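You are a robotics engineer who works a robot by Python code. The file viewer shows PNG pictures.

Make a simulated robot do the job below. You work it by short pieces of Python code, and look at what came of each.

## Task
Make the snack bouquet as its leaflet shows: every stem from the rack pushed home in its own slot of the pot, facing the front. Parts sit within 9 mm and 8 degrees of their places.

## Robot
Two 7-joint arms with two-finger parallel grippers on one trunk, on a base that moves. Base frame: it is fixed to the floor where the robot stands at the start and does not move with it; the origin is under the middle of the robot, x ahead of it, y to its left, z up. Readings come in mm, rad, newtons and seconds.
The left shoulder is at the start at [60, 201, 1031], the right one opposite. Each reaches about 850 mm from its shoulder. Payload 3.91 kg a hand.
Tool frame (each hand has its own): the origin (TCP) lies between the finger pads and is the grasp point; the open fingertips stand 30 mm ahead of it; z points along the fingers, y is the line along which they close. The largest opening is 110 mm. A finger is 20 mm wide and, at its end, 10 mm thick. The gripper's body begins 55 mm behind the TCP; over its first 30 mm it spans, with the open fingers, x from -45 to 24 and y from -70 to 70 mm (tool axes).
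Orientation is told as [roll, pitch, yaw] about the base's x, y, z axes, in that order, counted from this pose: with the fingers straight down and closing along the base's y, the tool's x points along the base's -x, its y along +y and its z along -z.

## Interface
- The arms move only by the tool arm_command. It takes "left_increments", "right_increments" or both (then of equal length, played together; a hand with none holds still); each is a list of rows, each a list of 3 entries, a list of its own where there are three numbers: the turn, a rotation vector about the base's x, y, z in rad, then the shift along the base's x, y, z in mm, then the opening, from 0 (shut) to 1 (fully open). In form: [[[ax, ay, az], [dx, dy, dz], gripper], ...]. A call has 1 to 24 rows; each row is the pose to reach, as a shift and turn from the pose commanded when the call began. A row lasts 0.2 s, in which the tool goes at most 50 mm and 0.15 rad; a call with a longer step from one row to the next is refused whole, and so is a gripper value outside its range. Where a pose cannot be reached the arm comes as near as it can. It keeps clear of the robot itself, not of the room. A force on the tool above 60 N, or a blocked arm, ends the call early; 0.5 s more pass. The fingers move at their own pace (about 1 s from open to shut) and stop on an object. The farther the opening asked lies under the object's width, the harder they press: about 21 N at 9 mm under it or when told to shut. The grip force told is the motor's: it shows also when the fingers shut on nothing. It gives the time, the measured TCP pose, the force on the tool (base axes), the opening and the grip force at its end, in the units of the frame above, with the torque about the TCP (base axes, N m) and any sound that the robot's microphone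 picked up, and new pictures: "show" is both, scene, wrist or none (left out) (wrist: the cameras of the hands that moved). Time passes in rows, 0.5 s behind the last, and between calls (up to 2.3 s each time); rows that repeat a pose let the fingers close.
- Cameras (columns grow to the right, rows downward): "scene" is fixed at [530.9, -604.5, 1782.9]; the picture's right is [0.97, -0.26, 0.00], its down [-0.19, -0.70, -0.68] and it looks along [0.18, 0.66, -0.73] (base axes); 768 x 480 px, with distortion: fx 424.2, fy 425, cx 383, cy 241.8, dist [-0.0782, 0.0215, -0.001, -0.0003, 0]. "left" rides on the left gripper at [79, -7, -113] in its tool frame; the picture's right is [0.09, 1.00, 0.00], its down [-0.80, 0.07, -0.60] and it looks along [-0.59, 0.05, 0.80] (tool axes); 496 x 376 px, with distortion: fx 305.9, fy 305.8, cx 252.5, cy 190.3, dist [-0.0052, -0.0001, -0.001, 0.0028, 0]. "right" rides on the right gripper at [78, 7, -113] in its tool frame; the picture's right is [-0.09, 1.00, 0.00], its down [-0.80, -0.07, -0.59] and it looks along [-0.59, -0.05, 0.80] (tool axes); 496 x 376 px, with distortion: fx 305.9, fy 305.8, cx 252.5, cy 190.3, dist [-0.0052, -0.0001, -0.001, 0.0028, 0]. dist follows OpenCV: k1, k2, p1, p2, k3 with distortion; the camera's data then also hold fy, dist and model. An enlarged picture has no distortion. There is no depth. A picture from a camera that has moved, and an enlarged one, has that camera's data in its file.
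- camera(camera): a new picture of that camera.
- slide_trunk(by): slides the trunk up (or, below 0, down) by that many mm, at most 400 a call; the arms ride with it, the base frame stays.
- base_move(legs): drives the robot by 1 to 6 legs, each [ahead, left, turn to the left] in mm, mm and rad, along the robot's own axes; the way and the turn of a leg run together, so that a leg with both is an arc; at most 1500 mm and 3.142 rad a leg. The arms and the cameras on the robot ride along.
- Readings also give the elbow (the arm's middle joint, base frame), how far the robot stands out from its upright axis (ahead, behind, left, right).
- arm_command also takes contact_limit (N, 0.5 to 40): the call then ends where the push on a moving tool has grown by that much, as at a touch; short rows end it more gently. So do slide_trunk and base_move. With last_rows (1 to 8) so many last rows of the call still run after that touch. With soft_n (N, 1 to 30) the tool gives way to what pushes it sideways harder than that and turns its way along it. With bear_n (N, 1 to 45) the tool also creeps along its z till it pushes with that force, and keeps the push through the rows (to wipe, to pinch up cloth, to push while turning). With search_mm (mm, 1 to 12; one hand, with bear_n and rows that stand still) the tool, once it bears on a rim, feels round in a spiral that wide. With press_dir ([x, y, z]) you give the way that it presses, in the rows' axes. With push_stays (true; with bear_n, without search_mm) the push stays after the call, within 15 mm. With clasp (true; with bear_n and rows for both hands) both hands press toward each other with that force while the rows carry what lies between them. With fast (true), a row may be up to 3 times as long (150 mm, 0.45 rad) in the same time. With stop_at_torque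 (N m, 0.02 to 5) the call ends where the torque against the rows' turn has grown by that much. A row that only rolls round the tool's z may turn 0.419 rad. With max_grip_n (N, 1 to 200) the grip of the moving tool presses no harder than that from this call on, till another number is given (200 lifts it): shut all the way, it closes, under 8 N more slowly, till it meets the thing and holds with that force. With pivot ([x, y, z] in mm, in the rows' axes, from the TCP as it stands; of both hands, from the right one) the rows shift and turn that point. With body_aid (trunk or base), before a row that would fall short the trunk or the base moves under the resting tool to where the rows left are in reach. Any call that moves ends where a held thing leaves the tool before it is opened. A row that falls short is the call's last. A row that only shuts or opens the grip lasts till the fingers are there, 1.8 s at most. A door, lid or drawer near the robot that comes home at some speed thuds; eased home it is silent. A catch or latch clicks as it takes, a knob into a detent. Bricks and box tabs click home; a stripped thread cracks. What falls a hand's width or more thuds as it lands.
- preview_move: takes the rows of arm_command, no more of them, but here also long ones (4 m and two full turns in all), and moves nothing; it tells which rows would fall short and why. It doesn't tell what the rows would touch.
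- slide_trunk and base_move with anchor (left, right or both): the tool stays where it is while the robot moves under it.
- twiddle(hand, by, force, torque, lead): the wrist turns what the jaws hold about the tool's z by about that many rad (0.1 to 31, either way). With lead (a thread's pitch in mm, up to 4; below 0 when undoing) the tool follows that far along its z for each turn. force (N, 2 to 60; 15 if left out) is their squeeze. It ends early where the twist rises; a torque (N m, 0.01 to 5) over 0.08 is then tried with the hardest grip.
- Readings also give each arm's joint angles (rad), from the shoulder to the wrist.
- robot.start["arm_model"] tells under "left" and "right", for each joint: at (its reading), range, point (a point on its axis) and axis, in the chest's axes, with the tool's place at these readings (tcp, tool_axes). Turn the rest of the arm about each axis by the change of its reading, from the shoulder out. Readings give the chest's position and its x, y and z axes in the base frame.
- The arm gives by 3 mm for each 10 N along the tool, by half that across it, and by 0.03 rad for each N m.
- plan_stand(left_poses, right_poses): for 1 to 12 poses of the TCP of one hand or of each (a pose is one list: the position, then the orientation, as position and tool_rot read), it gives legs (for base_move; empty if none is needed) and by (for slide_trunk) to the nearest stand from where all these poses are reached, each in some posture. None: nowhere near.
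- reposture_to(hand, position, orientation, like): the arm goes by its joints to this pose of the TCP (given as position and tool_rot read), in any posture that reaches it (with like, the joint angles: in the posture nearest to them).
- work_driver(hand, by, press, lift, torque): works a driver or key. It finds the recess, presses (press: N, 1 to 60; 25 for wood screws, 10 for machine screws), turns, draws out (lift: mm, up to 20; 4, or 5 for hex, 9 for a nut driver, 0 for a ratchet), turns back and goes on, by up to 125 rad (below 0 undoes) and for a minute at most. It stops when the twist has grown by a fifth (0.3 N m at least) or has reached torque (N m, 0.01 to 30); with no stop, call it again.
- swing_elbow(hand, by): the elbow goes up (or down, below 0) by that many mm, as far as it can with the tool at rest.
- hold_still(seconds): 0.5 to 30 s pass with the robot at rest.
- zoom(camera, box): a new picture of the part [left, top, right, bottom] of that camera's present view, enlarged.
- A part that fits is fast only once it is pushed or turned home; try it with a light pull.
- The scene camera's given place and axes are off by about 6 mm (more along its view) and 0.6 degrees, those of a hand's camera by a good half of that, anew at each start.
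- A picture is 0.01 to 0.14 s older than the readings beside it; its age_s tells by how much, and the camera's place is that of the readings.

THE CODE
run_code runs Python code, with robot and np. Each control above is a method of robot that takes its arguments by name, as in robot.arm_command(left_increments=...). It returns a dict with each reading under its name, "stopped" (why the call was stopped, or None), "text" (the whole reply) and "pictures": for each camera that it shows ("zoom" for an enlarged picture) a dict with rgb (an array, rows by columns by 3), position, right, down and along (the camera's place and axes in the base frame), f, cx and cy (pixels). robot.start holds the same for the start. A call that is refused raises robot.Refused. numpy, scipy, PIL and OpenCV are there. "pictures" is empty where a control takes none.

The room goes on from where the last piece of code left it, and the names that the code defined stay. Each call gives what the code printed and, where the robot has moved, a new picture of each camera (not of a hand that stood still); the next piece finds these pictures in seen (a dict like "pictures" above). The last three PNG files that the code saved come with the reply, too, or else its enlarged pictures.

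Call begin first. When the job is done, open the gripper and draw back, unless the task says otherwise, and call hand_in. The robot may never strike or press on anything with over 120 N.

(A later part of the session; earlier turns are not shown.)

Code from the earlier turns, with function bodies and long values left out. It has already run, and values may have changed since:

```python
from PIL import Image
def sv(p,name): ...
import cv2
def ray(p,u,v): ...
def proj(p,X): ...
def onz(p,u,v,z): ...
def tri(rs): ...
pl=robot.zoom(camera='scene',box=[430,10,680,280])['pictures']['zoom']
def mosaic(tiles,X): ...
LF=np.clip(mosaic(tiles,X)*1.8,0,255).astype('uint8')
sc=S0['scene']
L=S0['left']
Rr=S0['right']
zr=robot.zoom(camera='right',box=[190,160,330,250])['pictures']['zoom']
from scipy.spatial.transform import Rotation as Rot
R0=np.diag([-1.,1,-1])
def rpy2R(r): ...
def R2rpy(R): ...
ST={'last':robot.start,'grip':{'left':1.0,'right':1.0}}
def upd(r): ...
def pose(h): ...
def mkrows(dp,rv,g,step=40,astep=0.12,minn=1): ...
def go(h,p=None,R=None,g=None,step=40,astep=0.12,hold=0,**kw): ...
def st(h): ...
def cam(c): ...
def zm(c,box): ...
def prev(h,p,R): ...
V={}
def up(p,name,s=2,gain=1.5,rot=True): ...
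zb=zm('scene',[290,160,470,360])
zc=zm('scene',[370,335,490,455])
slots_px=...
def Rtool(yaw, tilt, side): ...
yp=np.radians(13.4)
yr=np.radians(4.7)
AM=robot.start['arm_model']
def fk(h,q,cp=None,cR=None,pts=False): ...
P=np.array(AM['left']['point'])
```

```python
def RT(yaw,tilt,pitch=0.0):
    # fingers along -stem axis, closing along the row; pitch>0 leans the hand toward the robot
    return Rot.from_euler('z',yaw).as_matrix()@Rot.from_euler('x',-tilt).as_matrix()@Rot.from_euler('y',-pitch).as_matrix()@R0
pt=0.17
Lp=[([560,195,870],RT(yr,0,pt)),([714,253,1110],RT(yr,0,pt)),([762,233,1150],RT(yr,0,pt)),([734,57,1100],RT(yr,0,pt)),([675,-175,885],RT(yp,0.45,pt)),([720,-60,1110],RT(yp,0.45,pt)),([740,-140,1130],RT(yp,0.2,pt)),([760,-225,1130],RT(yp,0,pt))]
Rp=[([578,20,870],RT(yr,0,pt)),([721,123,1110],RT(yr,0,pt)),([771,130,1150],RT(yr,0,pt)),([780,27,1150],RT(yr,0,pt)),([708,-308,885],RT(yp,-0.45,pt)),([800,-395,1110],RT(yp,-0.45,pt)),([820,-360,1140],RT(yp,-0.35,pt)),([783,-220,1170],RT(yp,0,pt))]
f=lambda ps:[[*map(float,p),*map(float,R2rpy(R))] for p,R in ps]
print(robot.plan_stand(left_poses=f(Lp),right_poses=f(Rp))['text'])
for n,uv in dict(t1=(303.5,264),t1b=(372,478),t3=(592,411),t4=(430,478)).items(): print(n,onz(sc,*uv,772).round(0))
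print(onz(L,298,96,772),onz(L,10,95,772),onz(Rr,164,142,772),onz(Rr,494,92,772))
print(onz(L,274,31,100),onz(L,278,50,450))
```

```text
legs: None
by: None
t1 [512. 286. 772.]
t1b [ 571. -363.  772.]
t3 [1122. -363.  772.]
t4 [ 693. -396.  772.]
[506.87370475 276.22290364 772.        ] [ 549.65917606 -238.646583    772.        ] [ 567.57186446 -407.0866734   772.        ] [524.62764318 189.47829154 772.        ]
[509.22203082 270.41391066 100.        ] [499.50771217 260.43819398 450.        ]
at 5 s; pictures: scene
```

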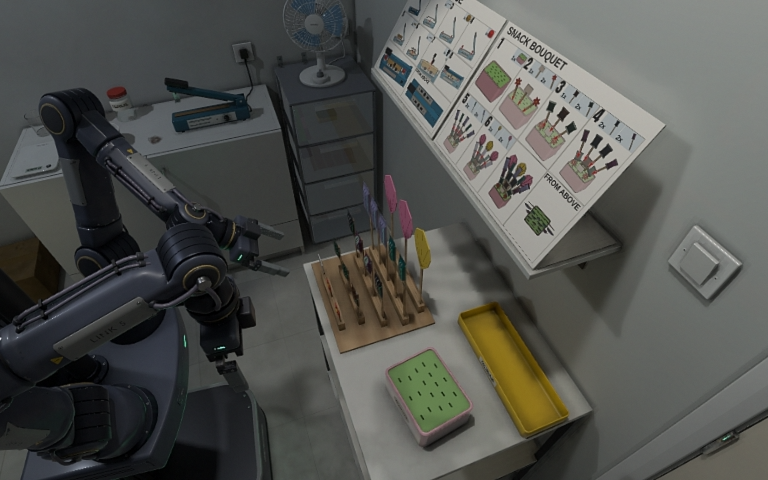

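```python
from scipy.optimize import least_squares
def ik(h,p,R,q0,cp,cR):
    rg=np.array(AM[h]['range'])
    def f(q):
        a,B=fk(h,q,cp,cR); return np.r_[a-p,200*Rot.from_matrix(B@R.T).as_rotvec(),0.3*(q-q0)]
    s=least_squares(f,np.clip(q0,rg[:,0]+.06,rg[:,1]-.06),bounds=(rg[:,0]+.05,rg[:,1]-.05),max_nfev=40)
    return s.x,np.linalg.norm(s.fun[:6])
def reach(h,p,R,cp,cR):
    sh=cp+cR@np.array(AM[h]['point'][1]); return np.linalg.norm(np.array(p)-205*R[:,2]-sh)
for pt in (0.17,0.45):
  Lp=[([560,195,870],RT(yr,0,pt)),([714,253,1110],RT(yr,0,pt)),([762,233,1150],RT(yr,0,pt)),([734,57,1100],RT(yr,0,pt)),([675,-175,885],RT(yp,0.45,pt)),([720,-60,1110],RT(yp,0.45,pt)),([740,-140,1130],RT(yp,0.2,pt)),([760,-225,1130],RT(yp,0,pt))]
  Rp=[([578,20,870],RT(yr,0,pt)),([721,123,1110],RT(yr,0,pt)),([771,130,1150],RT(yr,0,pt)),([780,27,1150],RT(yr,0,pt)),([708,-308,885],RT(yp,-0.45,pt)),([800,-395,1110],RT(yp,-0.45,pt)),([820,-360,1140],RT(yp,-0.35,pt)),([783,-220,1170],RT(yp,0,pt))]
  cp=np.array([220,-55,1135.]); cR=Rot.from_euler('z',0.087).as_matrix()
  for h,ps in (('left',Lp),('right',Rp)):
    for p,R in ps:
        q,e=ik(h,np.array(p,float),R,np.array(AM[h]['at']),cp,cR); print(pt,h,p,round(reach(h,p,R,cp,cR)),round(e,1),q.round(2))
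```

```text
0.17 left [560, 195, 870] 275 0.0 [ 0.35  0.73  0.24  2.27 -1.77  0.47  1.51]
0.17 left [714, 253, 1110] 465 0.0 [-0.06  0.42 -0.08  1.55 -0.36  1.02  0.13]
0.17 left [762, 233, 1150] 521 0.0 [-0.11  0.53 -0.05  1.29 -0.36  1.2   0.15]
0.17 left [734, 57, 1100] 479 0.0 [-0.42  0.63 -0.02  1.49 -0.43  1.04  0.59]
0.17 left [675, -175, 885] 443 0.0 [-0.69  1.16 -0.09  1.65  0.02  0.11  0.79]
0.17 left [720, -60, 1110] 454 0.0 [-0.46  0.62  0.04  1.6  -0.11  0.69  0.72]
0.17 left [740, -140, 1130] 543 0.0 [-0.7   0.87 -0.01  1.17 -0.29  1.08  0.96]
0.17 left [760, -225, 1130] 635 0.0 [-0.83  1.3  -0.02  0.44 -0.36  1.57  0.97]
0.17 right [578, 20, 870] 370 0.0 [-0.94  1.1  -0.33  1.93 -0.29  0.26  1.03]
0.17 right [721, 123, 1110] 567 0.0 [-0.61  1.    0.25  1.03 -0.6   1.31  0.95]
0.17 right [771, 130, 1150] 619 0.0 [-0.62  1.14  0.26  0.62 -0.61  1.53  0.78]
0.17 right [780, 27, 1150] 570 0.0 [-0.44  0.88  0.26  1.01 -0.6   1.37  0.74]
0.17 right [708, -308, 885] 432 0.0 [ 0.76  0.81  0.4   1.69 -0.22  0.65 -0.44]
0.17 right [800, -395, 1110] 568 0.0 [ 0.61  0.66  0.38  1.02 -0.09  1.43 -0.43]
0.17 right [820, -360, 1140] 573 0.0 [ 0.47  0.65  0.36  0.98 -0.17  1.43 -0.32]
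0.17 right [783, -220, 1170] 512 0.0 [ 0.04  0.49  0.28  1.33 -0.5   1.27  0.16]
0.45 left [560, 195, 870] 228 0.0 [-0.25  0.86 -0.49  2.43 -0.1  -0.56  0.01]
0.45 left [714, 253, 1110] 409 0.0 [-0.09  0.3  -0.12  1.78 -0.46  0.64  0.21]
0.45 left [762, 233, 1150] 464 0.0 [-0.13  0.39 -0.08  1.55 -0.44  0.8   0.23]
0.45 left [734, 57, 1100] 424 0.0 [-0.52  0.54 -0.11  1.72 -0.68  0.71  0.84]
0.45 left [675, -175, 885] 418 0.0 [-1.    1.24 -0.36  1.75  0.32 -0.17  0.78]
0.45 left [720, -60, 1110] 411 0.0 [-0.76  0.58 -0.25  1.78 -0.32  0.38  1.02]
0.45 left [740, -140, 1130] 504 0.0 [-0.85  0.81 -0.13  1.37 -0.53  0.83  1.21]
0.45 left [760, -225, 1130] 600 0.0 [-0.92  1.16 -0.06  0.79 -0.57  1.26  1.15]
0.45 right [578, 20, 870] 336 0.0 [-1.29  1.26 -0.58  2.06  0.2  -0.04  0.79]
0.45 right [721, 123, 1110] 522 0.0 [-0.69  0.9   0.18  1.28 -0.83  1.05  1.18]
0.45 right [771, 130, 1150] 573 0.0 [-0.65  0.98  0.22  0.99 -0.8   1.19  1.  ]
0.45 right [780, 27, 1150] 519 0.0 [-0.48  0.76  0.21  1.3  -0.79  1.05  0.94]
0.45 right [708, -308, 885] 387 0.0 [ 0.93  0.8   0.5   1.87 -0.03  0.3  -0.69]
0.45 right [800, -395, 1110] 519 0.0 [ 0.73  0.52  0.39  1.29  0.11  1.06 -0.56]
0.45 right [820, -360, 1140] 522 0.0 [ 0.59  0.5   0.39  1.28 -0.02  1.04 -0.41]
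0.45 right [783, -220, 1170] 457 0.0 [ 0.09  0.34  0.28  1.59 -0.54  0.88  0.21]
at 5 s; pictures: none, as the robot has not moved
```

```python
go('left',[340,200,1200],rpy2R([0,0,0]))
go('right',[340,-220,1200],rpy2R([0,0,0]))
r=upd(robot.base_move(legs=[[0,-55,0],[0,0,0.087],[200,-17,0]]))
print(r['text'])
```

```text
clock: 11.7
left_position: [514.8, 175.5, 1203.3]
left_tool_rot: [-0.001, 0.004, 0.096]
left_force: [0.9, 0.3, -0.4]
left_ft_torque: [-0.02, 0.03, 0.01]
left_width: 109.9
left_finger_force: 0.0
left_joint angles: [-0.351, -0.019, 0.091, 1.536, -0.319, 1.772, 0.405]
left_elbow: [221.4, 266.3, 1348.3]
right_position: [558.1, -243.3, 1199.2]
right_tool_rot: [-0.001, 0.003, 0.091]
right_force: [0.6, 0.0, 0.8]
right_ft_torque: [0.0, 0.0, -0.01]
right_width: 109.8
right_finger_force: 0.0
right_joint angles: [-0.045, -0.038, 0.316, 1.543, -0.319, 1.754, 0.321]
right_elbow: [274.1, -366.2, 1349.1]
trunk travel left (down, up): [-475.0, 115.0]
robot x, y, heading: [201.0, -52.8, 0.091]
stands out: [387.0, 287.0, 394.0, 390.0]
chest position: [200.2, -54.8, 1030.2]
chest axes: [[0.9956, 0.0939, -0.0013], [-0.0939, 0.9956, 0.0001], [0.0012, 0.0001, 1.0]]
at 12 s; pictures: scene, right, left
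```

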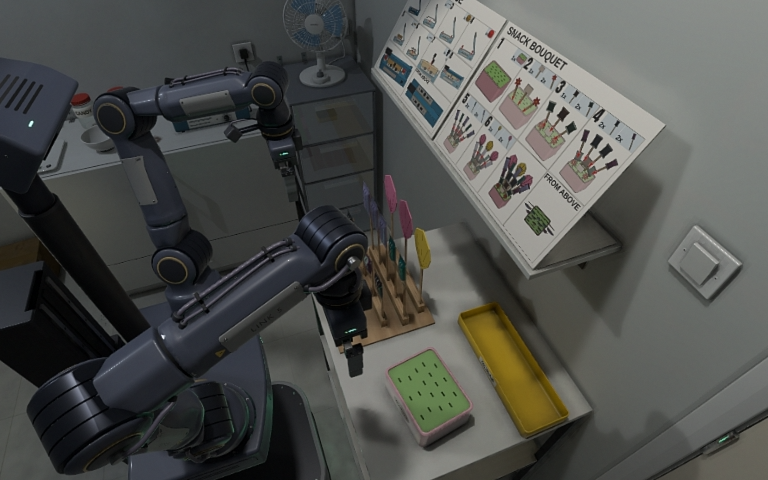

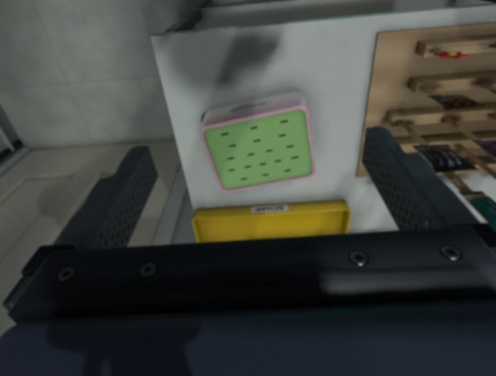

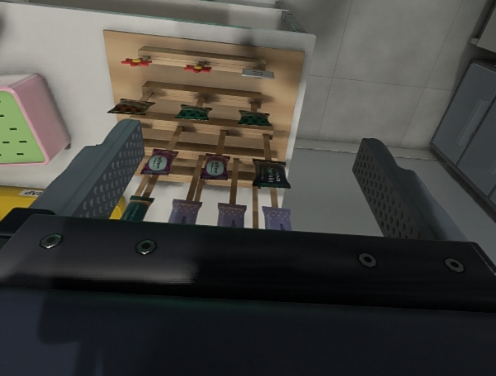

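```python
names=list(slots_px)
SL={k:onz(zc,*slots_px[k],851) for k in names}
def zoom_at(c,X,half,base=None):
    # zoom round point X with half-size 'half' mm
    p=base if base is not None else cam(c)
    uv=proj(p,X); d=np.linalg.norm(np.array(X)-p['position']); H,W=p['rgb'].shape[:2]
    hh=max(half/d*p['f'],H/12); hw=hh*W/H
    u=np.clip(uv[0],hw,W-hw); v=np.clip(uv[1],hh,H-hh)
    z=zm(c,[u-hw,v-hh,u+hw,v+hh]); z['cam']=c; return z
def blobs(p):
    im=np.asarray(p['rgb']).astype(float); g=im[...,1]
    green=((im[...,1]>1.12*im[...,0])&(im[...,1]>1.25*im[...,2])&(g>35)).astype('uint8')
    green=cv2.morphologyEx(green,cv2.MORPH_OPEN,np.ones((3,3)))
    reg=cv2.morphologyEx(green,cv2.MORPH_CLOSE,np.ones((21,21)))
    bg=cv2.morphologyEx(cv2.GaussianBlur(g,(0,0),1.0),cv2.MORPH_CLOSE,np.ones((21,21)))
    dk=np.clip(1-g/np.maximum(bg,1),0,1)*reg
    n,lab,stt,cen=cv2.connectedComponentsWithStats((dk>0.28).astype('uint8'))
    out=[]
    for i in range(1,n):
        if stt[i,4]<12: continue
        m=cv2.dilate((lab==i).astype('uint8'),np.ones((3,3)))>0
        w=np.clip(dk-0.1,0,0.35)*m; yy,xx=np.nonzero(m)
        out.append([(xx*w[m]).sum()/w.sum(),(yy*w[m]).sum()/w.sum(),stt[i,4]])
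    return np.array(out).reshape(-1,3)
def match(p,tol=None):
    b=blobs(p); uv=proj(p,np.array([SL[k] for k in names]))
    d=np.linalg.norm(np.array(SL['3b'])-p['position']); pxmm=p['f']/d
    best=None
    for i in range(len(b)):
        for j in (4,7,8,12):
            s=b[i,:2]-uv[j]
            if np.linalg.norm(s)>22*pxmm: continue
            D=np.linalg.norm(uv[:,None]+s-b[None,:,:2],axis=2); c=np.minimum(D.min(1),4*pxmm).sum()
            if best is None or c<best[0]: best=(c,D)
    if best is None: return {}
    D=best[1]; return {k:b[D[i].argmin(),:2] for i,k in enumerate(names) if D[i].min()<3.5*pxmm}
PC=np.mean([SL[k] for k in names],0)
def lookpose(target,az,el,dist,off=0.42,roll=0.0):
    # hand pose whose camera is at azimuth az (direction of view), looks down by el, target 'off' rad from tool z
    pitch=(np.pi/2-el)-off
    R=Rot.from_euler('z',az).as_matrix()@Rot.from_euler('y',-pitch).as_matrix()@R0
    d=np.array([np.cos(az)*np.cos(el),np.sin(az)*np.cos(el),-np.sin(el)])
    R=Rot.from_rotvec(d*roll).as_matrix()@R
    c=np.array(target)-d*dist
    return c-R@np.array([79,0,-113.]),R
CAL=[]
def calview(h):
    z=zoom_at(h,PC,75); m=match(z); CAL.append((h,z,m)); print(h,len(m),pose(h)[0],ST['last'][h+'_joint angles']); return z
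calview('right')
for az,el,dist,roll in [(0.23,1.2,330,0),(0.23,0.95,300,0),(0.9,1.0,320,0),(1.5,1.0,320,0),(1.5,1.3,330,0),(0.23,1.5,330,0),(-0.4,1.2,330,0),(0.23,1.2,330,-0.4)]:
    p,R=lookpose(PC,az,el,dist,roll=roll); print(p.round(),R2rpy(R).round(2),end=' ')
    go('right',p,R,hold=2); z=calview('right')
    if el==1.5: up(z,'a.png',2,1.3)
```

```text
right 18 [ 558.1 -243.3 1199.2] [-0.045, -0.038, 0.316, 1.543, -0.319, 1.754, 0.321]
[ 695. -241. 1042.] [0.   0.05 0.23] right 18 [ 693.  -242.9 1043.6] [0.052, 0.398, 0.216, 1.494, -0.433, 1.381, 0.136]
[ 668. -247. 1000.] [ 0.   -0.2   0.23] right 18 [ 666.5 -247.8  998.7] [0.112, 0.236, 0.201, 1.864, -0.478, 0.92, 0.18]
[ 692. -291. 1020.] [-0.   -0.15  0.9 ] right 17 [ 694.1 -290.6 1019.3] [0.297, 0.298, 0.278, 1.637, -0.354, 1.121, -0.723]
[ 735. -308. 1020.] [ 0.   -0.15  1.5 ] right 18 [ 734.5 -306.8 1021.8] [0.37, 0.461, 0.365, 1.384, -0.375, 1.302, -1.361]
[ 738. -257. 1045.] [0.   0.15 1.5 ] right 17 [ 739.1 -258.  1044.5] [0.079, 0.524, 0.304, 1.333, -0.637, 1.464, -1.082]
[ 752. -228. 1047.] [-0.    0.35  0.23] right 18 [ 753.2 -226.4 1047. ] [-0.065, 0.78, 0.101, 0.916, -0.396, 1.848, 0.042]
[ 698. -212. 1042.] [-0.    0.05 -0.4 ] right 17 [ 696.  -214.3 1041.7] [-0.15, 0.421, 0.007, 1.484, -0.33, 1.346, 0.756]
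[ 691. -232. 1041.] [-0.14  0.08  0.59] right 18 [ 689.9 -231.2 1041. ] [-0.112, 0.398, 0.131, 1.559, -0.567, 1.353, -0.106]
at 26 s; pictures: scene, right, a.png
```

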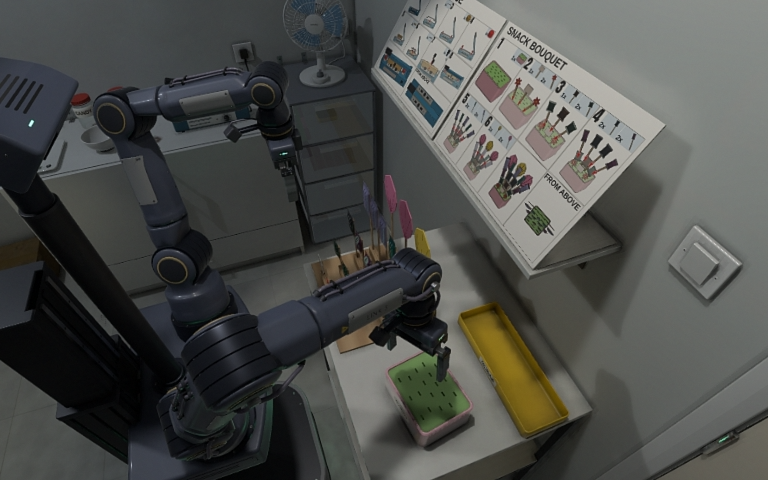

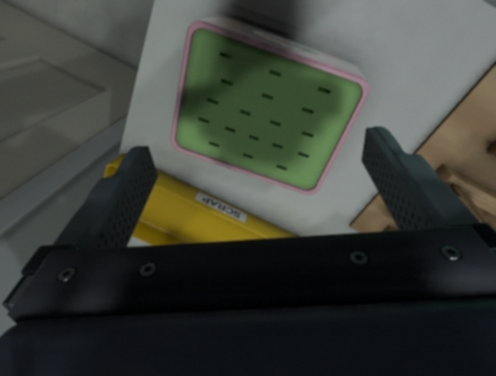

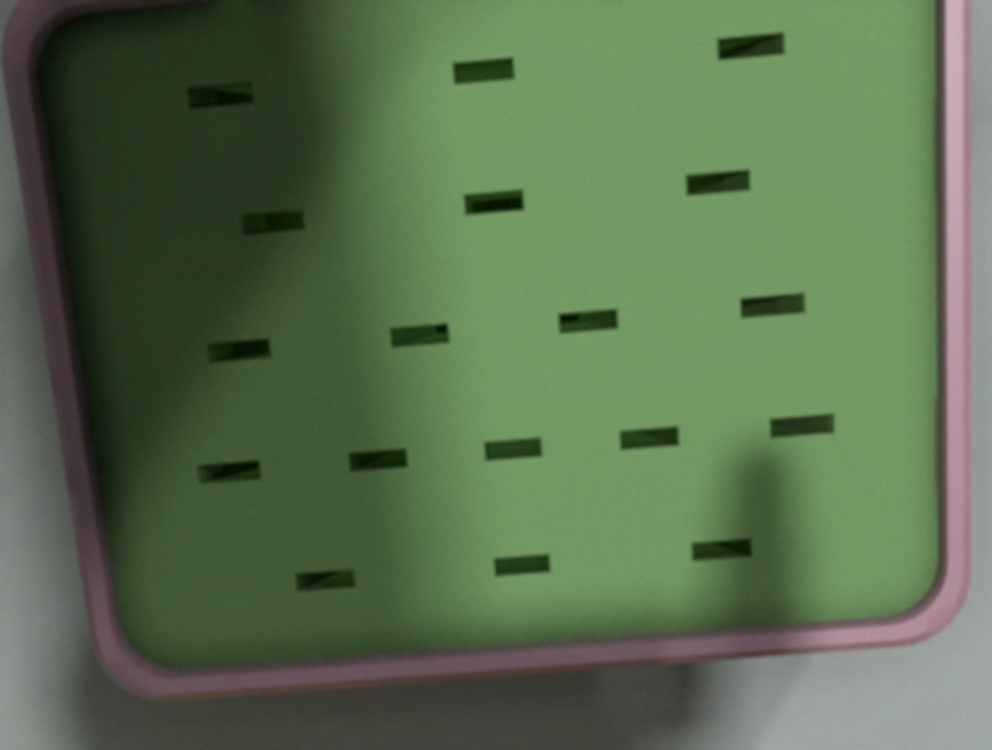

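```python
for az,el,dist,roll in [(1.7,0.7,300,0),(0.23,0.7,300,0)]:
    p,R=lookpose(PC,az,el,dist,roll=roll); print(p.round(),R2rpy(R).round(2),end=' ')
    go('right',p,R,hold=2); z=calview('right')
go('right',[560,-480,1120],rpy2R([0,-0.1,0.3]))
go('left',[560,-60,1180],rpy2R([0,0,0.1]))
for az,el,dist,roll in [(0.23,1.2,380,0),(0.23,1.2,300,0),(0.23,0.9,300,0),(-0.5,1.0,320,0),(-1.2,1.1,320,0),(-1.2,1.35,330,0),(0.0,1.35,330,0),(0.23,1.2,330,0.4),(0.8,1.1,330,0),(0.0,0.7,300,0)]:
    p,R=lookpose(PC,az,el,dist,roll=roll); print(p.round(),R2rpy(R).round(2),round(reach('left',p,R,np.array(ST['last']['chest position']),np.array(ST['last']['chest axes']).T)),end=' ')
    go('left',p,R,hold=2); z=calview('left')
    if el==1.35 and az==0: up(z,'a.png',2,1.3)
```

```text
[ 754. -339.  977.] [-0.   -0.45  1.7 ] right 18 [ 754.6 -338.6  977.5] [0.574, 0.646, 0.419, 1.206, -0.159, 1.374, -1.796]
[ 634. -255.  977.] [ 0.   -0.45  0.23] right 18 [ 635.  -252.6  977.2] [0.141, 0.077, 0.143, 2.183, -0.588, 0.487, 0.251]
[ 678. -245. 1088.] [0.   0.05 0.23] 652 left 18 [ 677.3 -244.7 1093.6] [-0.873, 1.388, 0.607, 0.052, -0.801, 2.0, 0.993]
[ 706. -238. 1014.] [0.   0.05 0.23] 641 left 18 [ 677.2 -244.8 1093.7] [-0.873, 1.388, 0.606, 0.052, -0.801, 1.998, 0.993]
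[ 661. -249.  996.] [ 0.   -0.25  0.23] 578 left 18 [ 658.5 -249.5  994.3] [-0.726, 1.164, 0.548, 0.97, -0.922, 1.421, 1.422]
[ 672. -193. 1020.] [ 0.   -0.15 -0.5 ] 556 left 17 [ 672.8 -188.1 1021.3] [-0.475, 1.051, 0.744, 1.11, -0.897, 1.412, 0.614]
[ 718. -174. 1027.] [-0.   -0.05 -1.2 ] 604 left 18 [ 719.  -174.2 1025.8] [-0.485, 1.197, 0.796, 0.756, -0.918, 1.641, -0.279]
[ 734. -214. 1047.] [ 0.   0.2 -1.2] 684 left 16 [ 727.1 -198.4 1039.4] [-0.77, 1.461, 0.771, 0.052, -1.072, 1.969, -0.553]
[ 723. -230. 1047.] [0.  0.2 0. ] 683 left 16 [ 726.1 -198.4 1039.7] [-0.778, 1.47, 0.766, 0.026, -1.068, 1.979, -0.508]
[ 696. -251. 1041.] [ 0.14  0.08 -0.13] 671 left 17 [ 717.2 -209.1 1039.5] [-0.794, 1.482, 1.136, 0.042, -1.442, 1.984, -0.253]
[ 695. -277. 1036.] [ 0.   -0.05  0.8 ] 657 left 17 [ 710.3 -227.4 1036. ] [-0.826, 1.491, 1.121, 0.021, -1.403, 1.96, 0.227]
[ 631. -230.  977.] [ 0.   -0.45  0.  ] 503 left 18 [ 629.6 -228.2  976.4] [-0.429, 1.286, 1.127, 1.388, -1.602, 1.559, 1.587]
at 54 s; pictures: scene, right, left, a.png
```

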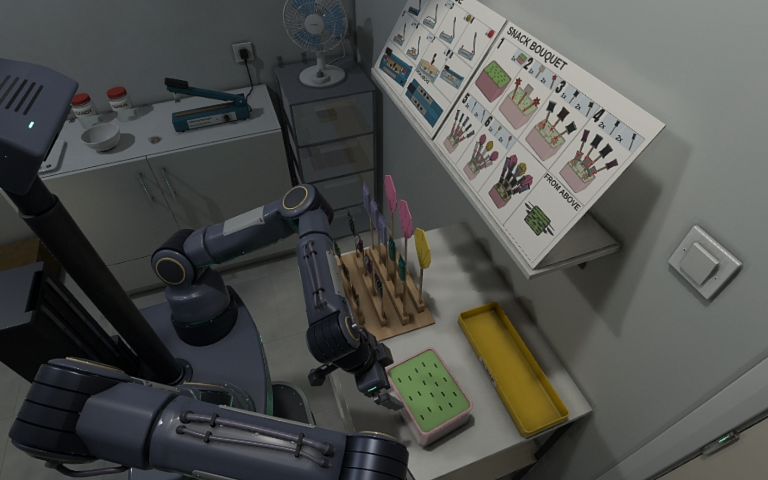

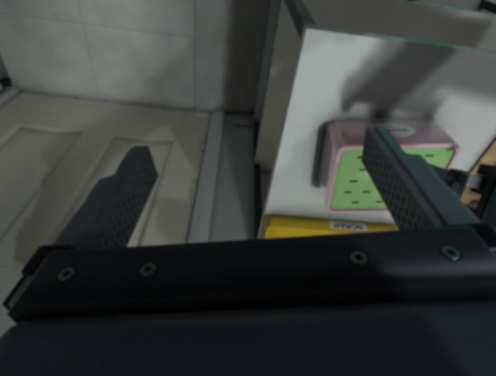

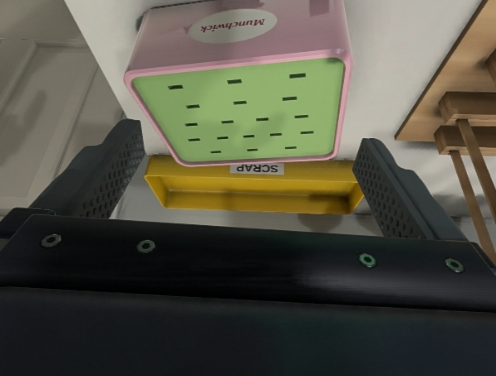

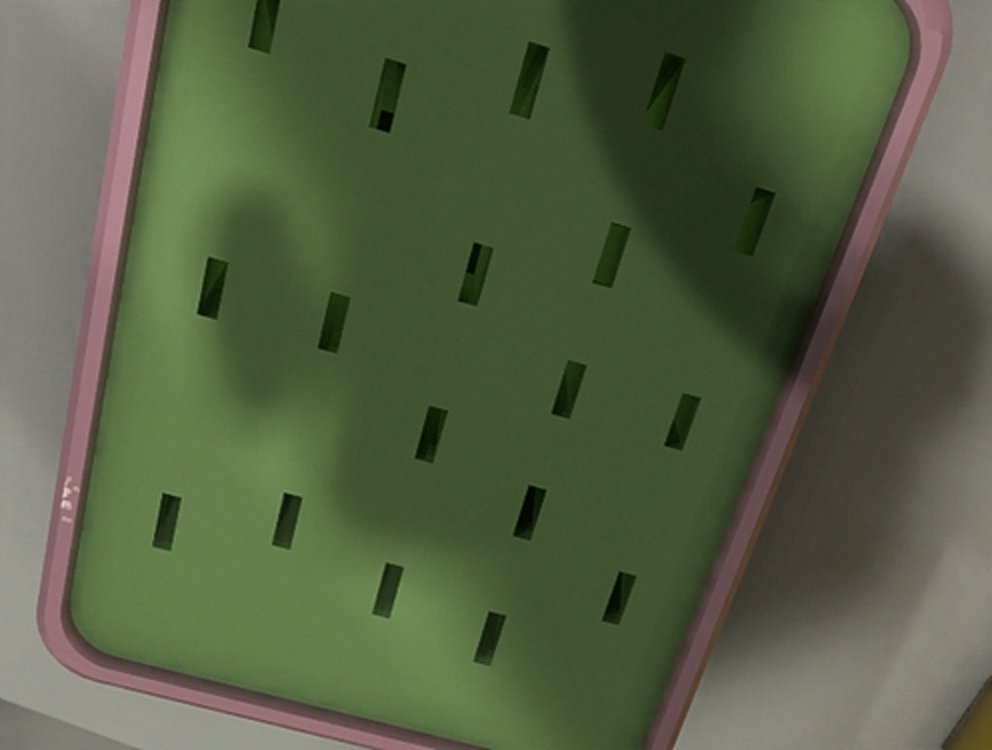

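```python
st('left'); print(ST['last']['chest position'])
zc['cam']='scene'; CALS=CAL+[('scene',zc,match(zc))]
COR={c:np.zeros(6) for c in ('left','right','scene')}
def cor(p,c=None,x=None):
    c=c or p['cam']; x=COR[c] if x is None else x
    M=np.array([p['right'],p['down'],p['along']],float).T
    U,_,Vt=np.linalg.svd(M); M=U@Vt
    M2=M@Rot.from_rotvec(x[:3]).as_matrix()
    q=dict(p); q['position']=np.array(p['position'])+M@x[3:6]; q['right'],q['down'],q['along']=M2.T; q['cam']=c; q['raw']=p
    return q
cs_=['left','right','scene']
def unpack(x):
    C={c:x[6*i:6*i+6] for i,c in enumerate(cs_)}; z=x[18]; xy=x[19:55].reshape(18,2); return C,z,xy,x[55:].reshape(-1,6)
def res(x):
    C,z,xy,E=unpack(x); X=np.c_[xy,np.full(18,z)]; out=[]
    for (c,p,m),e in zip(CALS,E):
        q=cor(p,c,C[c]+e); idx=[names.index(k) for k in m]
        d=np.linalg.norm(PC-q['position'])
        out.append(((proj(q,X[idx])-np.array(list(m.values())))*d/p['f']/0.12).ravel())
        out.append(np.r_[e[:3]/0.001,e[3:]/0.3])
    for c in cs_: s=1 if c=='scene' else 0.6; out.append(np.r_[C[c][:3]/(0.01*s),C[c][3:]/(6*s)])
    return np.concatenate(out)
x0=np.r_[np.zeros(18),851,np.array([SL[k][:2] for k in names]).ravel(),np.zeros(6*len(CALS))]
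s=least_squares(res,x0,loss='soft_l1',x_scale='jac',max_nfev=30)
C,z,xy,E=unpack(s.x)
np.set_printoptions(suppress=True,precision=4,linewidth=160)
print(C,z,np.sqrt(np.mean(s.fun**2)))
print(np.c_[E[:,:3]*1000,E[:,3:]].round(2))
cov=np.linalg.inv(s.jac.T@s.jac); print(np.sqrt(np.diag(cov))[:21])
for k,a in zip(names,xy): print(k,a.round(2))
```

```text
left p [629.6, -228.2, 976.4] rot [-0.004, -0.452, -0.001] F [0.0, 0.3, -0.2] T [-0.01, 0.01, -0.02] w 109.9 0.1 q [-0.429, 1.286, 1.127, 1.388, -1.602, 1.559, 1.587] elb [543.5, 82.4, 1164.0]
[198.7, -55.6, 1030.0]
{'left': array([-0.0019,  0.0009, -0.0011,  1.1346,  1.0699,  4.5995]), 'right': array([-0.0004, -0.0005, -0.0012, -1.1629, -0.9914,  1.2517]), 'scene': array([-0.0001, -0.0001,  0.004 , -1.349 , -0.0149,  1.8363])} 853.6263600719469 1.6834933155796599
[[-1.44  0.6  -0.34  0.09  0.31 -0.08]
 [-0.79  0.27  0.81  0.23  0.09 -0.06]
 [-0.76  0.33 -0.09  0.21  0.59  1.11]
 [ 0.09 -0.28 -0.19 -1.97 -0.09  1.7 ]
 [ 0.93  0.62  0.29 -5.1  -0.81 -0.46]
 [ 1.82 -2.05 -0.35 -2.48 -0.31 -0.03]
 [-6.1   0.77  0.42  0.28  1.52  0.05]
 [ 0.74  2.7   0.75  2.37 -0.6  -0.15]
 [-2.32 -1.18 -0.65 -0.83  0.07  1.27]
 [ 0.2   0.03 -0.35 -4.81 -3.17 -1.46]
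 [ 2.19 -0.    0.32  0.04 -2.57  1.25]
 [-0.86 -1.61 -1.29 -0.69  0.14 -0.3 ]
 [-0.83 -1.33 -1.3  -0.78  0.11 -0.31]
 [ 3.23 -0.53  0.22 -0.47 -0.22  0.71]
 [ 0.86 -0.77  0.96  0.84 -0.02  0.59]
 [ 1.68  0.01  0.02  3.03 -0.71 -0.06]
 [ 0.59  1.47  0.4   2.69 -0.35 -0.12]
 [ 0.02 -0.5   0.15  1.46 -0.1  -0.95]
 [-1.43  1.61  0.23  1.34  0.62 -0.03]
 [-2.19  0.97 -0.53  0.12  0.35  0.25]
 [ 4.01 -0.56  0.43 -0.18 -0.49  0.33]
 [-0.12 -0.08  0.14 -0.08  0.05  0.12]]
[0.0012 0.0017 0.0015 0.5853 0.822  1.0733 0.0009 0.0015 0.0014 0.573  0.7222 1.1697 0.0026 0.0027 0.0023 2.7084 2.6621 2.3158 1.1338 0.5058 0.3594]
1L [ 677.46 -193.9 ]
1C [ 688.8  -241.88]
1R [ 700.15 -289.91]
2L [ 701.69 -195.36]
2C [ 711.39 -236.57]
2R [ 721.1  -277.71]
3a [ 722.12 -180.87]
3b [ 730.23 -215.34]
3c [ 737.72 -247.1 ]
3d [ 745.81 -281.46]
4a [ 743.62 -170.76]
4b [ 750.45 -199.79]
4c [ 756.58 -225.9 ]
4d [ 762.74 -251.98]
4e [ 769.55 -280.9 ]
5L [ 770.03 -181.64]
5C [ 779.19 -220.58]
5R [ 788.35 -259.45]
at 54 s; pictures: none, as the robot has not moved
```

```python
def res(x,sr=0.002,stt=0.7):
    C,z,xy,E=unpack(x); X=np.c_[xy,np.full(18,z)]; out=[]
    for (c,p,m),e in zip(CALS,E):
        q=cor(p,c,C[c]+e); idx=[names.index(k) for k in m]
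        d=np.linalg.norm(PC-q['position'])
        r_=((proj(q,X[idx])-np.array(list(m.values())))*d/p['f']/0.15).ravel()
        out.append(np.sign(r_)*np.sqrt(2*(np.sqrt(1+r_**2)-1)+1e-12))
        out.append(np.r_[e[:3]/sr,e[3:]/stt])
    for c in cs_: s=1 if c=='scene' else 0.6; out.append(np.r_[C[c][:3]/(0.01*s),C[c][3:]/(6*s)])
    return np.concatenate(out)
s=least_squares(res,s.x,x_scale='jac',max_nfev=60)
C,z,xy,E=unpack(s.x)
print(C,z,np.sqrt(np.mean(s.fun**2)),s.status)
X=np.c_[xy,np.full(18,z)]
for (c,p,m),e in zip(CALS,E):
    q=cor(p,c,C[c]+e); idx=[names.index(k) for k in m]; d=np.linalg.norm(PC-q['position'])
    r_=(proj(q,X[idx])-np.array(list(m.values())))*d/p['f']
    M=np.array([q['right'],q['down'],q['along']]).T
    print(c,(e[:3]*1000).round(1),e[3:].round(1),'rms',np.sqrt((r_**2).mean()).round(2),'world',(M@(e[3:]+np.cross(e[:3],[0,0,d]))).round(1),p['position'],p['age_s'])
print(xy.mean(0))
```

```text
{'left': array([-0.0001, -0.001 , -0.0005,  0.4793,  1.2132,  2.6372]), 'right': array([-0.0007, -0.0011, -0.0001, -1.1282, -1.7997, -0.3231]), 'scene': array([ 0.0002,  0.0023,  0.0039, -6.3525,  1.9407,  6.2481])} 857.3518715543439 0.5447227607670492 2
right [ 0.1 -0.1 -0.6] [-0.1  0.5  0.1] rms 0.05 world [ 0.4 -0.1  0.2] [ 475.6 -243.5 1311.9] 0.043
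right [ 0.5 -0.2  0.9] [ 0.2 -0.5 -0.9] rms 0.23 world [-1.1  0.   0.4] [ 620.3 -253.3 1159.4] 0.045
right [-0.9 -0.  -0.2] [ 0.2  0.9 -0.2] rms 0.06 world [0.6 0.3 1. ] [ 566.9 -263.1 1093.1] 0.022
right [-0.6  0.5  0.1] [0.1 0.2 1. ] rms 0.02 world [ 0.5  0.9 -0.4] [ 628.4 -361.3 1120. ] 0.031
right [-0.8 -0.8 -0.3] [-0.8  0.4 -0. ] rms 0.04 world [1.1 0.3 0.5] [ 719.  -400.8 1121. ] 0.024
right [0.4 0.6 0.5] [ 0.3 -0.1  0.1] rms 0.33 world [-0.5 -0.1 -0.2] [ 727.  -317.5 1167.9] 0.034
right [-1.2  0.3  0.4] [ 0.2  0.5 -0.1] rms 0.09 world [0.8 0.4 0.3] [ 715.7 -227.9 1180.1] 0.037
right [0.8 1.  0.5] [ 0.5 -0.8 -0.6] rms 0.07 world [-0.7  1.3 -0.1] [ 631.1 -179.4 1159. ] 0.029
right [-0.7 -0.6 -0.5] [-0.3 -0.3  0.4] rms 0.15 world [ 0.4 -0.4 -0.3] [ 618.  -249.3 1158. ] 0.018
right [ 0.1 -0.7 -1. ] [-0.4 -0.1  0.2] rms 0.03 world [ 0.6  0.1 -0.2] [ 763.5 -457.  1044.4] 0.018
right [ 2.4 -0.2  0.2] [ 0.1 -0.8  0.1] rms 0.02 world [-0.6 -0.  -1.4] [ 515.9 -273.8 1044.9] 0.036
left [ 0.8  0.7 -0.4] [ 0.  -0.5 -0.5] rms 0.16 world [-1. -0.  0.] [ 607.  -265.5 1209.3] 0.023
left [ 0.7  0.8 -0.5] [-0.  -0.6 -0.5] rms 0.17 world [-1. -0. -0.] [ 606.9 -265.6 1209.4] 0.047
left [1.8 1.2 0.8] [ 0.4 -0.3 -0.2] rms 0.05 world [-0.9  0.5 -0.6] [ 559.3 -278.6 1085. ] 0.044
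left [ 0.6 -1.4  0.7] [-0.2  0.2  0.4] rms 0.03 world [-0.  -0.7 -0.3] [ 585.2 -146.9 1120.9] 0.016
left [-0.6  0.3  0. ] [0.3 0.1 0.9] rms 0.1 world [ 0.7 -0.5 -0.5] [ 680.7  -97.7 1136.2] 0.041
left [-1.1  0.6  0.4] [0.4 0.1 0.6] rms 0.18 world [ 0.8 -0.4 -0.2] [ 694.6 -136.  1158.7] 0.015
left [-1.7 -2.  -0.3] [-0.6  0.2 -0.3] rms 0.38 world [-0.8 -1.   0.6] [ 691.7 -138.2 1157.8] 0.045
left [-1.7 -0.3 -0.4] [-0.1  0.7  0.2] rms 0.09 world [ 0.6 -1.   0.4] [ 667.4 -161.9 1157.9] 0.04
left [-0.4 -0.4 -1.1] [-0.2  0.1 -0. ] rms 0.08 world [ 0.  -0.4  0.1] [ 638.4 -205.5 1152.6] 0.033
left [1.6 0.3 0.8] [-0.   0.1 -0.3] rms 0.04 world [-0.4  0.  -0.2] [ 509.  -234.7 1043.8] 0.026
scene [0.  0.1 0.2] [-0.1  0.   0.1] rms 0.04 world [ 0.   0.  -0.1] [ 530.9 -604.5 1782.9] 0.088
[ 732.7406 -231.4353]
at 54 s; pictures: none, as the robot has not moved
```

```python
for c in cs_: COR[c]=C[c].copy()
ZF=z
rows_={1:['1L','1C','1R'],2:['2L','2C','2R'],3:['3a','3b','3c','3d'],4:['4a','4b','4c','4d','4e'],5:['5L','5C','5R']}
XY=dict(zip(names,xy))
dv=sum(XY[r[0]]-XY[r[-1]] for r in rows_.values()); yp=np.arctan2(-dv[0],dv[1]); print('yaw',np.degrees(yp))
def potaxes(yp): return Rot.from_euler('z',yp).as_matrix()
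PO=np.r_[np.mean([XY[k] for k in rows_[3]],0),ZF]; PR=potaxes(yp)
LOC={k:PR.T@(np.r_[XY[k],ZF]-PO) for k in names}
for k in names: print(k,LOC[k].round(2))
print(PO)
# slot lengths from sharp left views
for i in (13,14,20):
    c,p,m=CALS[i]; q=cor(p,c,C[c]+E[i]); out=[]
    for k in names:
        if k not in m: continue
        t=np.linspace(-10,10,201); X_=np.array([PO+PR@(LOC[k]+[0,a,0]) for a in t]); uv=proj(q,X_).astype('float32')
        g=cv2.remap(p['rgb'][...,1].astype('float32'),uv[None,:,0],uv[None,:,1],cv2.INTER_LINEAR)[0]
        d=np.gradient(cv2.GaussianBlur(g[None],(0,0),2)[0]); 
        def pk(d,lo,hi):
            j=lo+np.argmax(d[lo:hi]); w=np.clip(d[j-4:j+5],0,None); return (t[j-4:j+5]*w).sum()/w.sum()
        out.append((k,round(pk(d,140,180)-pk(-d,20,60),2)))
    print(out)
Image.fromarray(cv2.resize(LF[140:760,540:1970],None,fx=1.4,fy=1.4,interpolation=cv2.INTER_CUBIC)).save('a.png')
Image.fromarray(cv2.resize(LF[760:1380,40:1020],None,fx=2,fy=2,interpolation=cv2.INTER_CUBIC)).save('b.png')
Image.fromarray(cv2.resize(LF[760:1380,1010:1990],None,fx=2,fy=2,interpolation=cv2.INTER_CUBIC)).save('c.png')
```

```text
yaw 13.175436672697167
1L [-46.07  48.85   0.  ]
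1C [-46.03  -0.06   0.  ]
1R [-46.01 -49.02   0.  ]
2L [-23.01  41.93   0.  ]
2C [-23.02  -0.06   0.  ]
2R [-23.01 -42.     0.  ]
3a [ 0.01 51.28  0.  ]
3b [-0.   16.15  0.  ]
3c [ -0.   -16.21   0.  ]
3d [ -0.01 -51.22   0.  ]
4a [23.05 56.14  0.  ]
4b [23.05 26.57  0.  ]
4c [23.03 -0.03  0.  ]
4d [ 23.03 -26.61   0.  ]
4e [ 23.03 -56.08   0.  ]
5L [46.07 39.64  0.  ]
5C [46.05 -0.03  0.  ]
5R [ 46.05 -39.64   0.  ]
[ 730.235  -231.9996  857.3519]
[('1L', np.float64(12.1)), ('1C', np.float64(11.17)), ('1R', np.float64(12.11)), ('2L', np.float64(11.86)), ('2C', np.float64(11.17)), ('2R', np.float64(11.82)), ('3a', np.float64(12.21)), ('3b', np.float64(11.26)), ('3c', np.float64(11.19)), ('3d', np.float64(12.13)), ('4a', np.float64(12.4)), ('4b', np.float64(11.41)), ('4c', np.float64(11.09)), ('4d', np.float64(11.39)), ('4e', np.float64(12.33)), ('5L', np.float64(11.64)), ('5C', np.float64(11.02)), ('5R', np.float64(11.78))]
[('1C', np.float64(11.24)), ('1R', np.float64(12.04)), ('2L', np.float64(11.87)), ('2C', np.float64(11.14)), ('2R', np.float64(11.87)), ('3a', np.float64(12.17)), ('3b', np.float64(11.28)), ('3c', np.float64(11.18)), ('3d', np.float64(12.19)), ('4a', np.float64(12.39)), ('4b', np.float64(11.44)), ('4c', np.float64(11.11)), ('4d', np.float64(11.31)), ('4e', np.float64(12.4)), ('5L', np.float64(11.78)), ('5C', np.float64(11.06)), ('5R', np.float64(11.78))]
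[('1L', np.float64(12.08)), ('1C', np.float64(11.12)), ('1R', np.float64(12.08)), ('2L', np.float64(11.87)), ('2C', np.float64(11.15)), ('2R', np.float64(11.81)), ('3a', np.float64(12.22)), ('3b', np.float64(11.28)), ('3c', np.float64(11.18)), ('3d', np.float64(12.17)), ('4a', np.float64(12.44)), ('4b', np.float64(11.37)), ('4c', np.float64(11.02)), ('4d', np.float64(11.36)), ('4e', np.float64(12.38)), ('5L', np.float64(11.7)), ('5C', np.float64(11.08)), ('5R', np.float64(11.69))]
at 54 s; pictures: b.png, c.png
```

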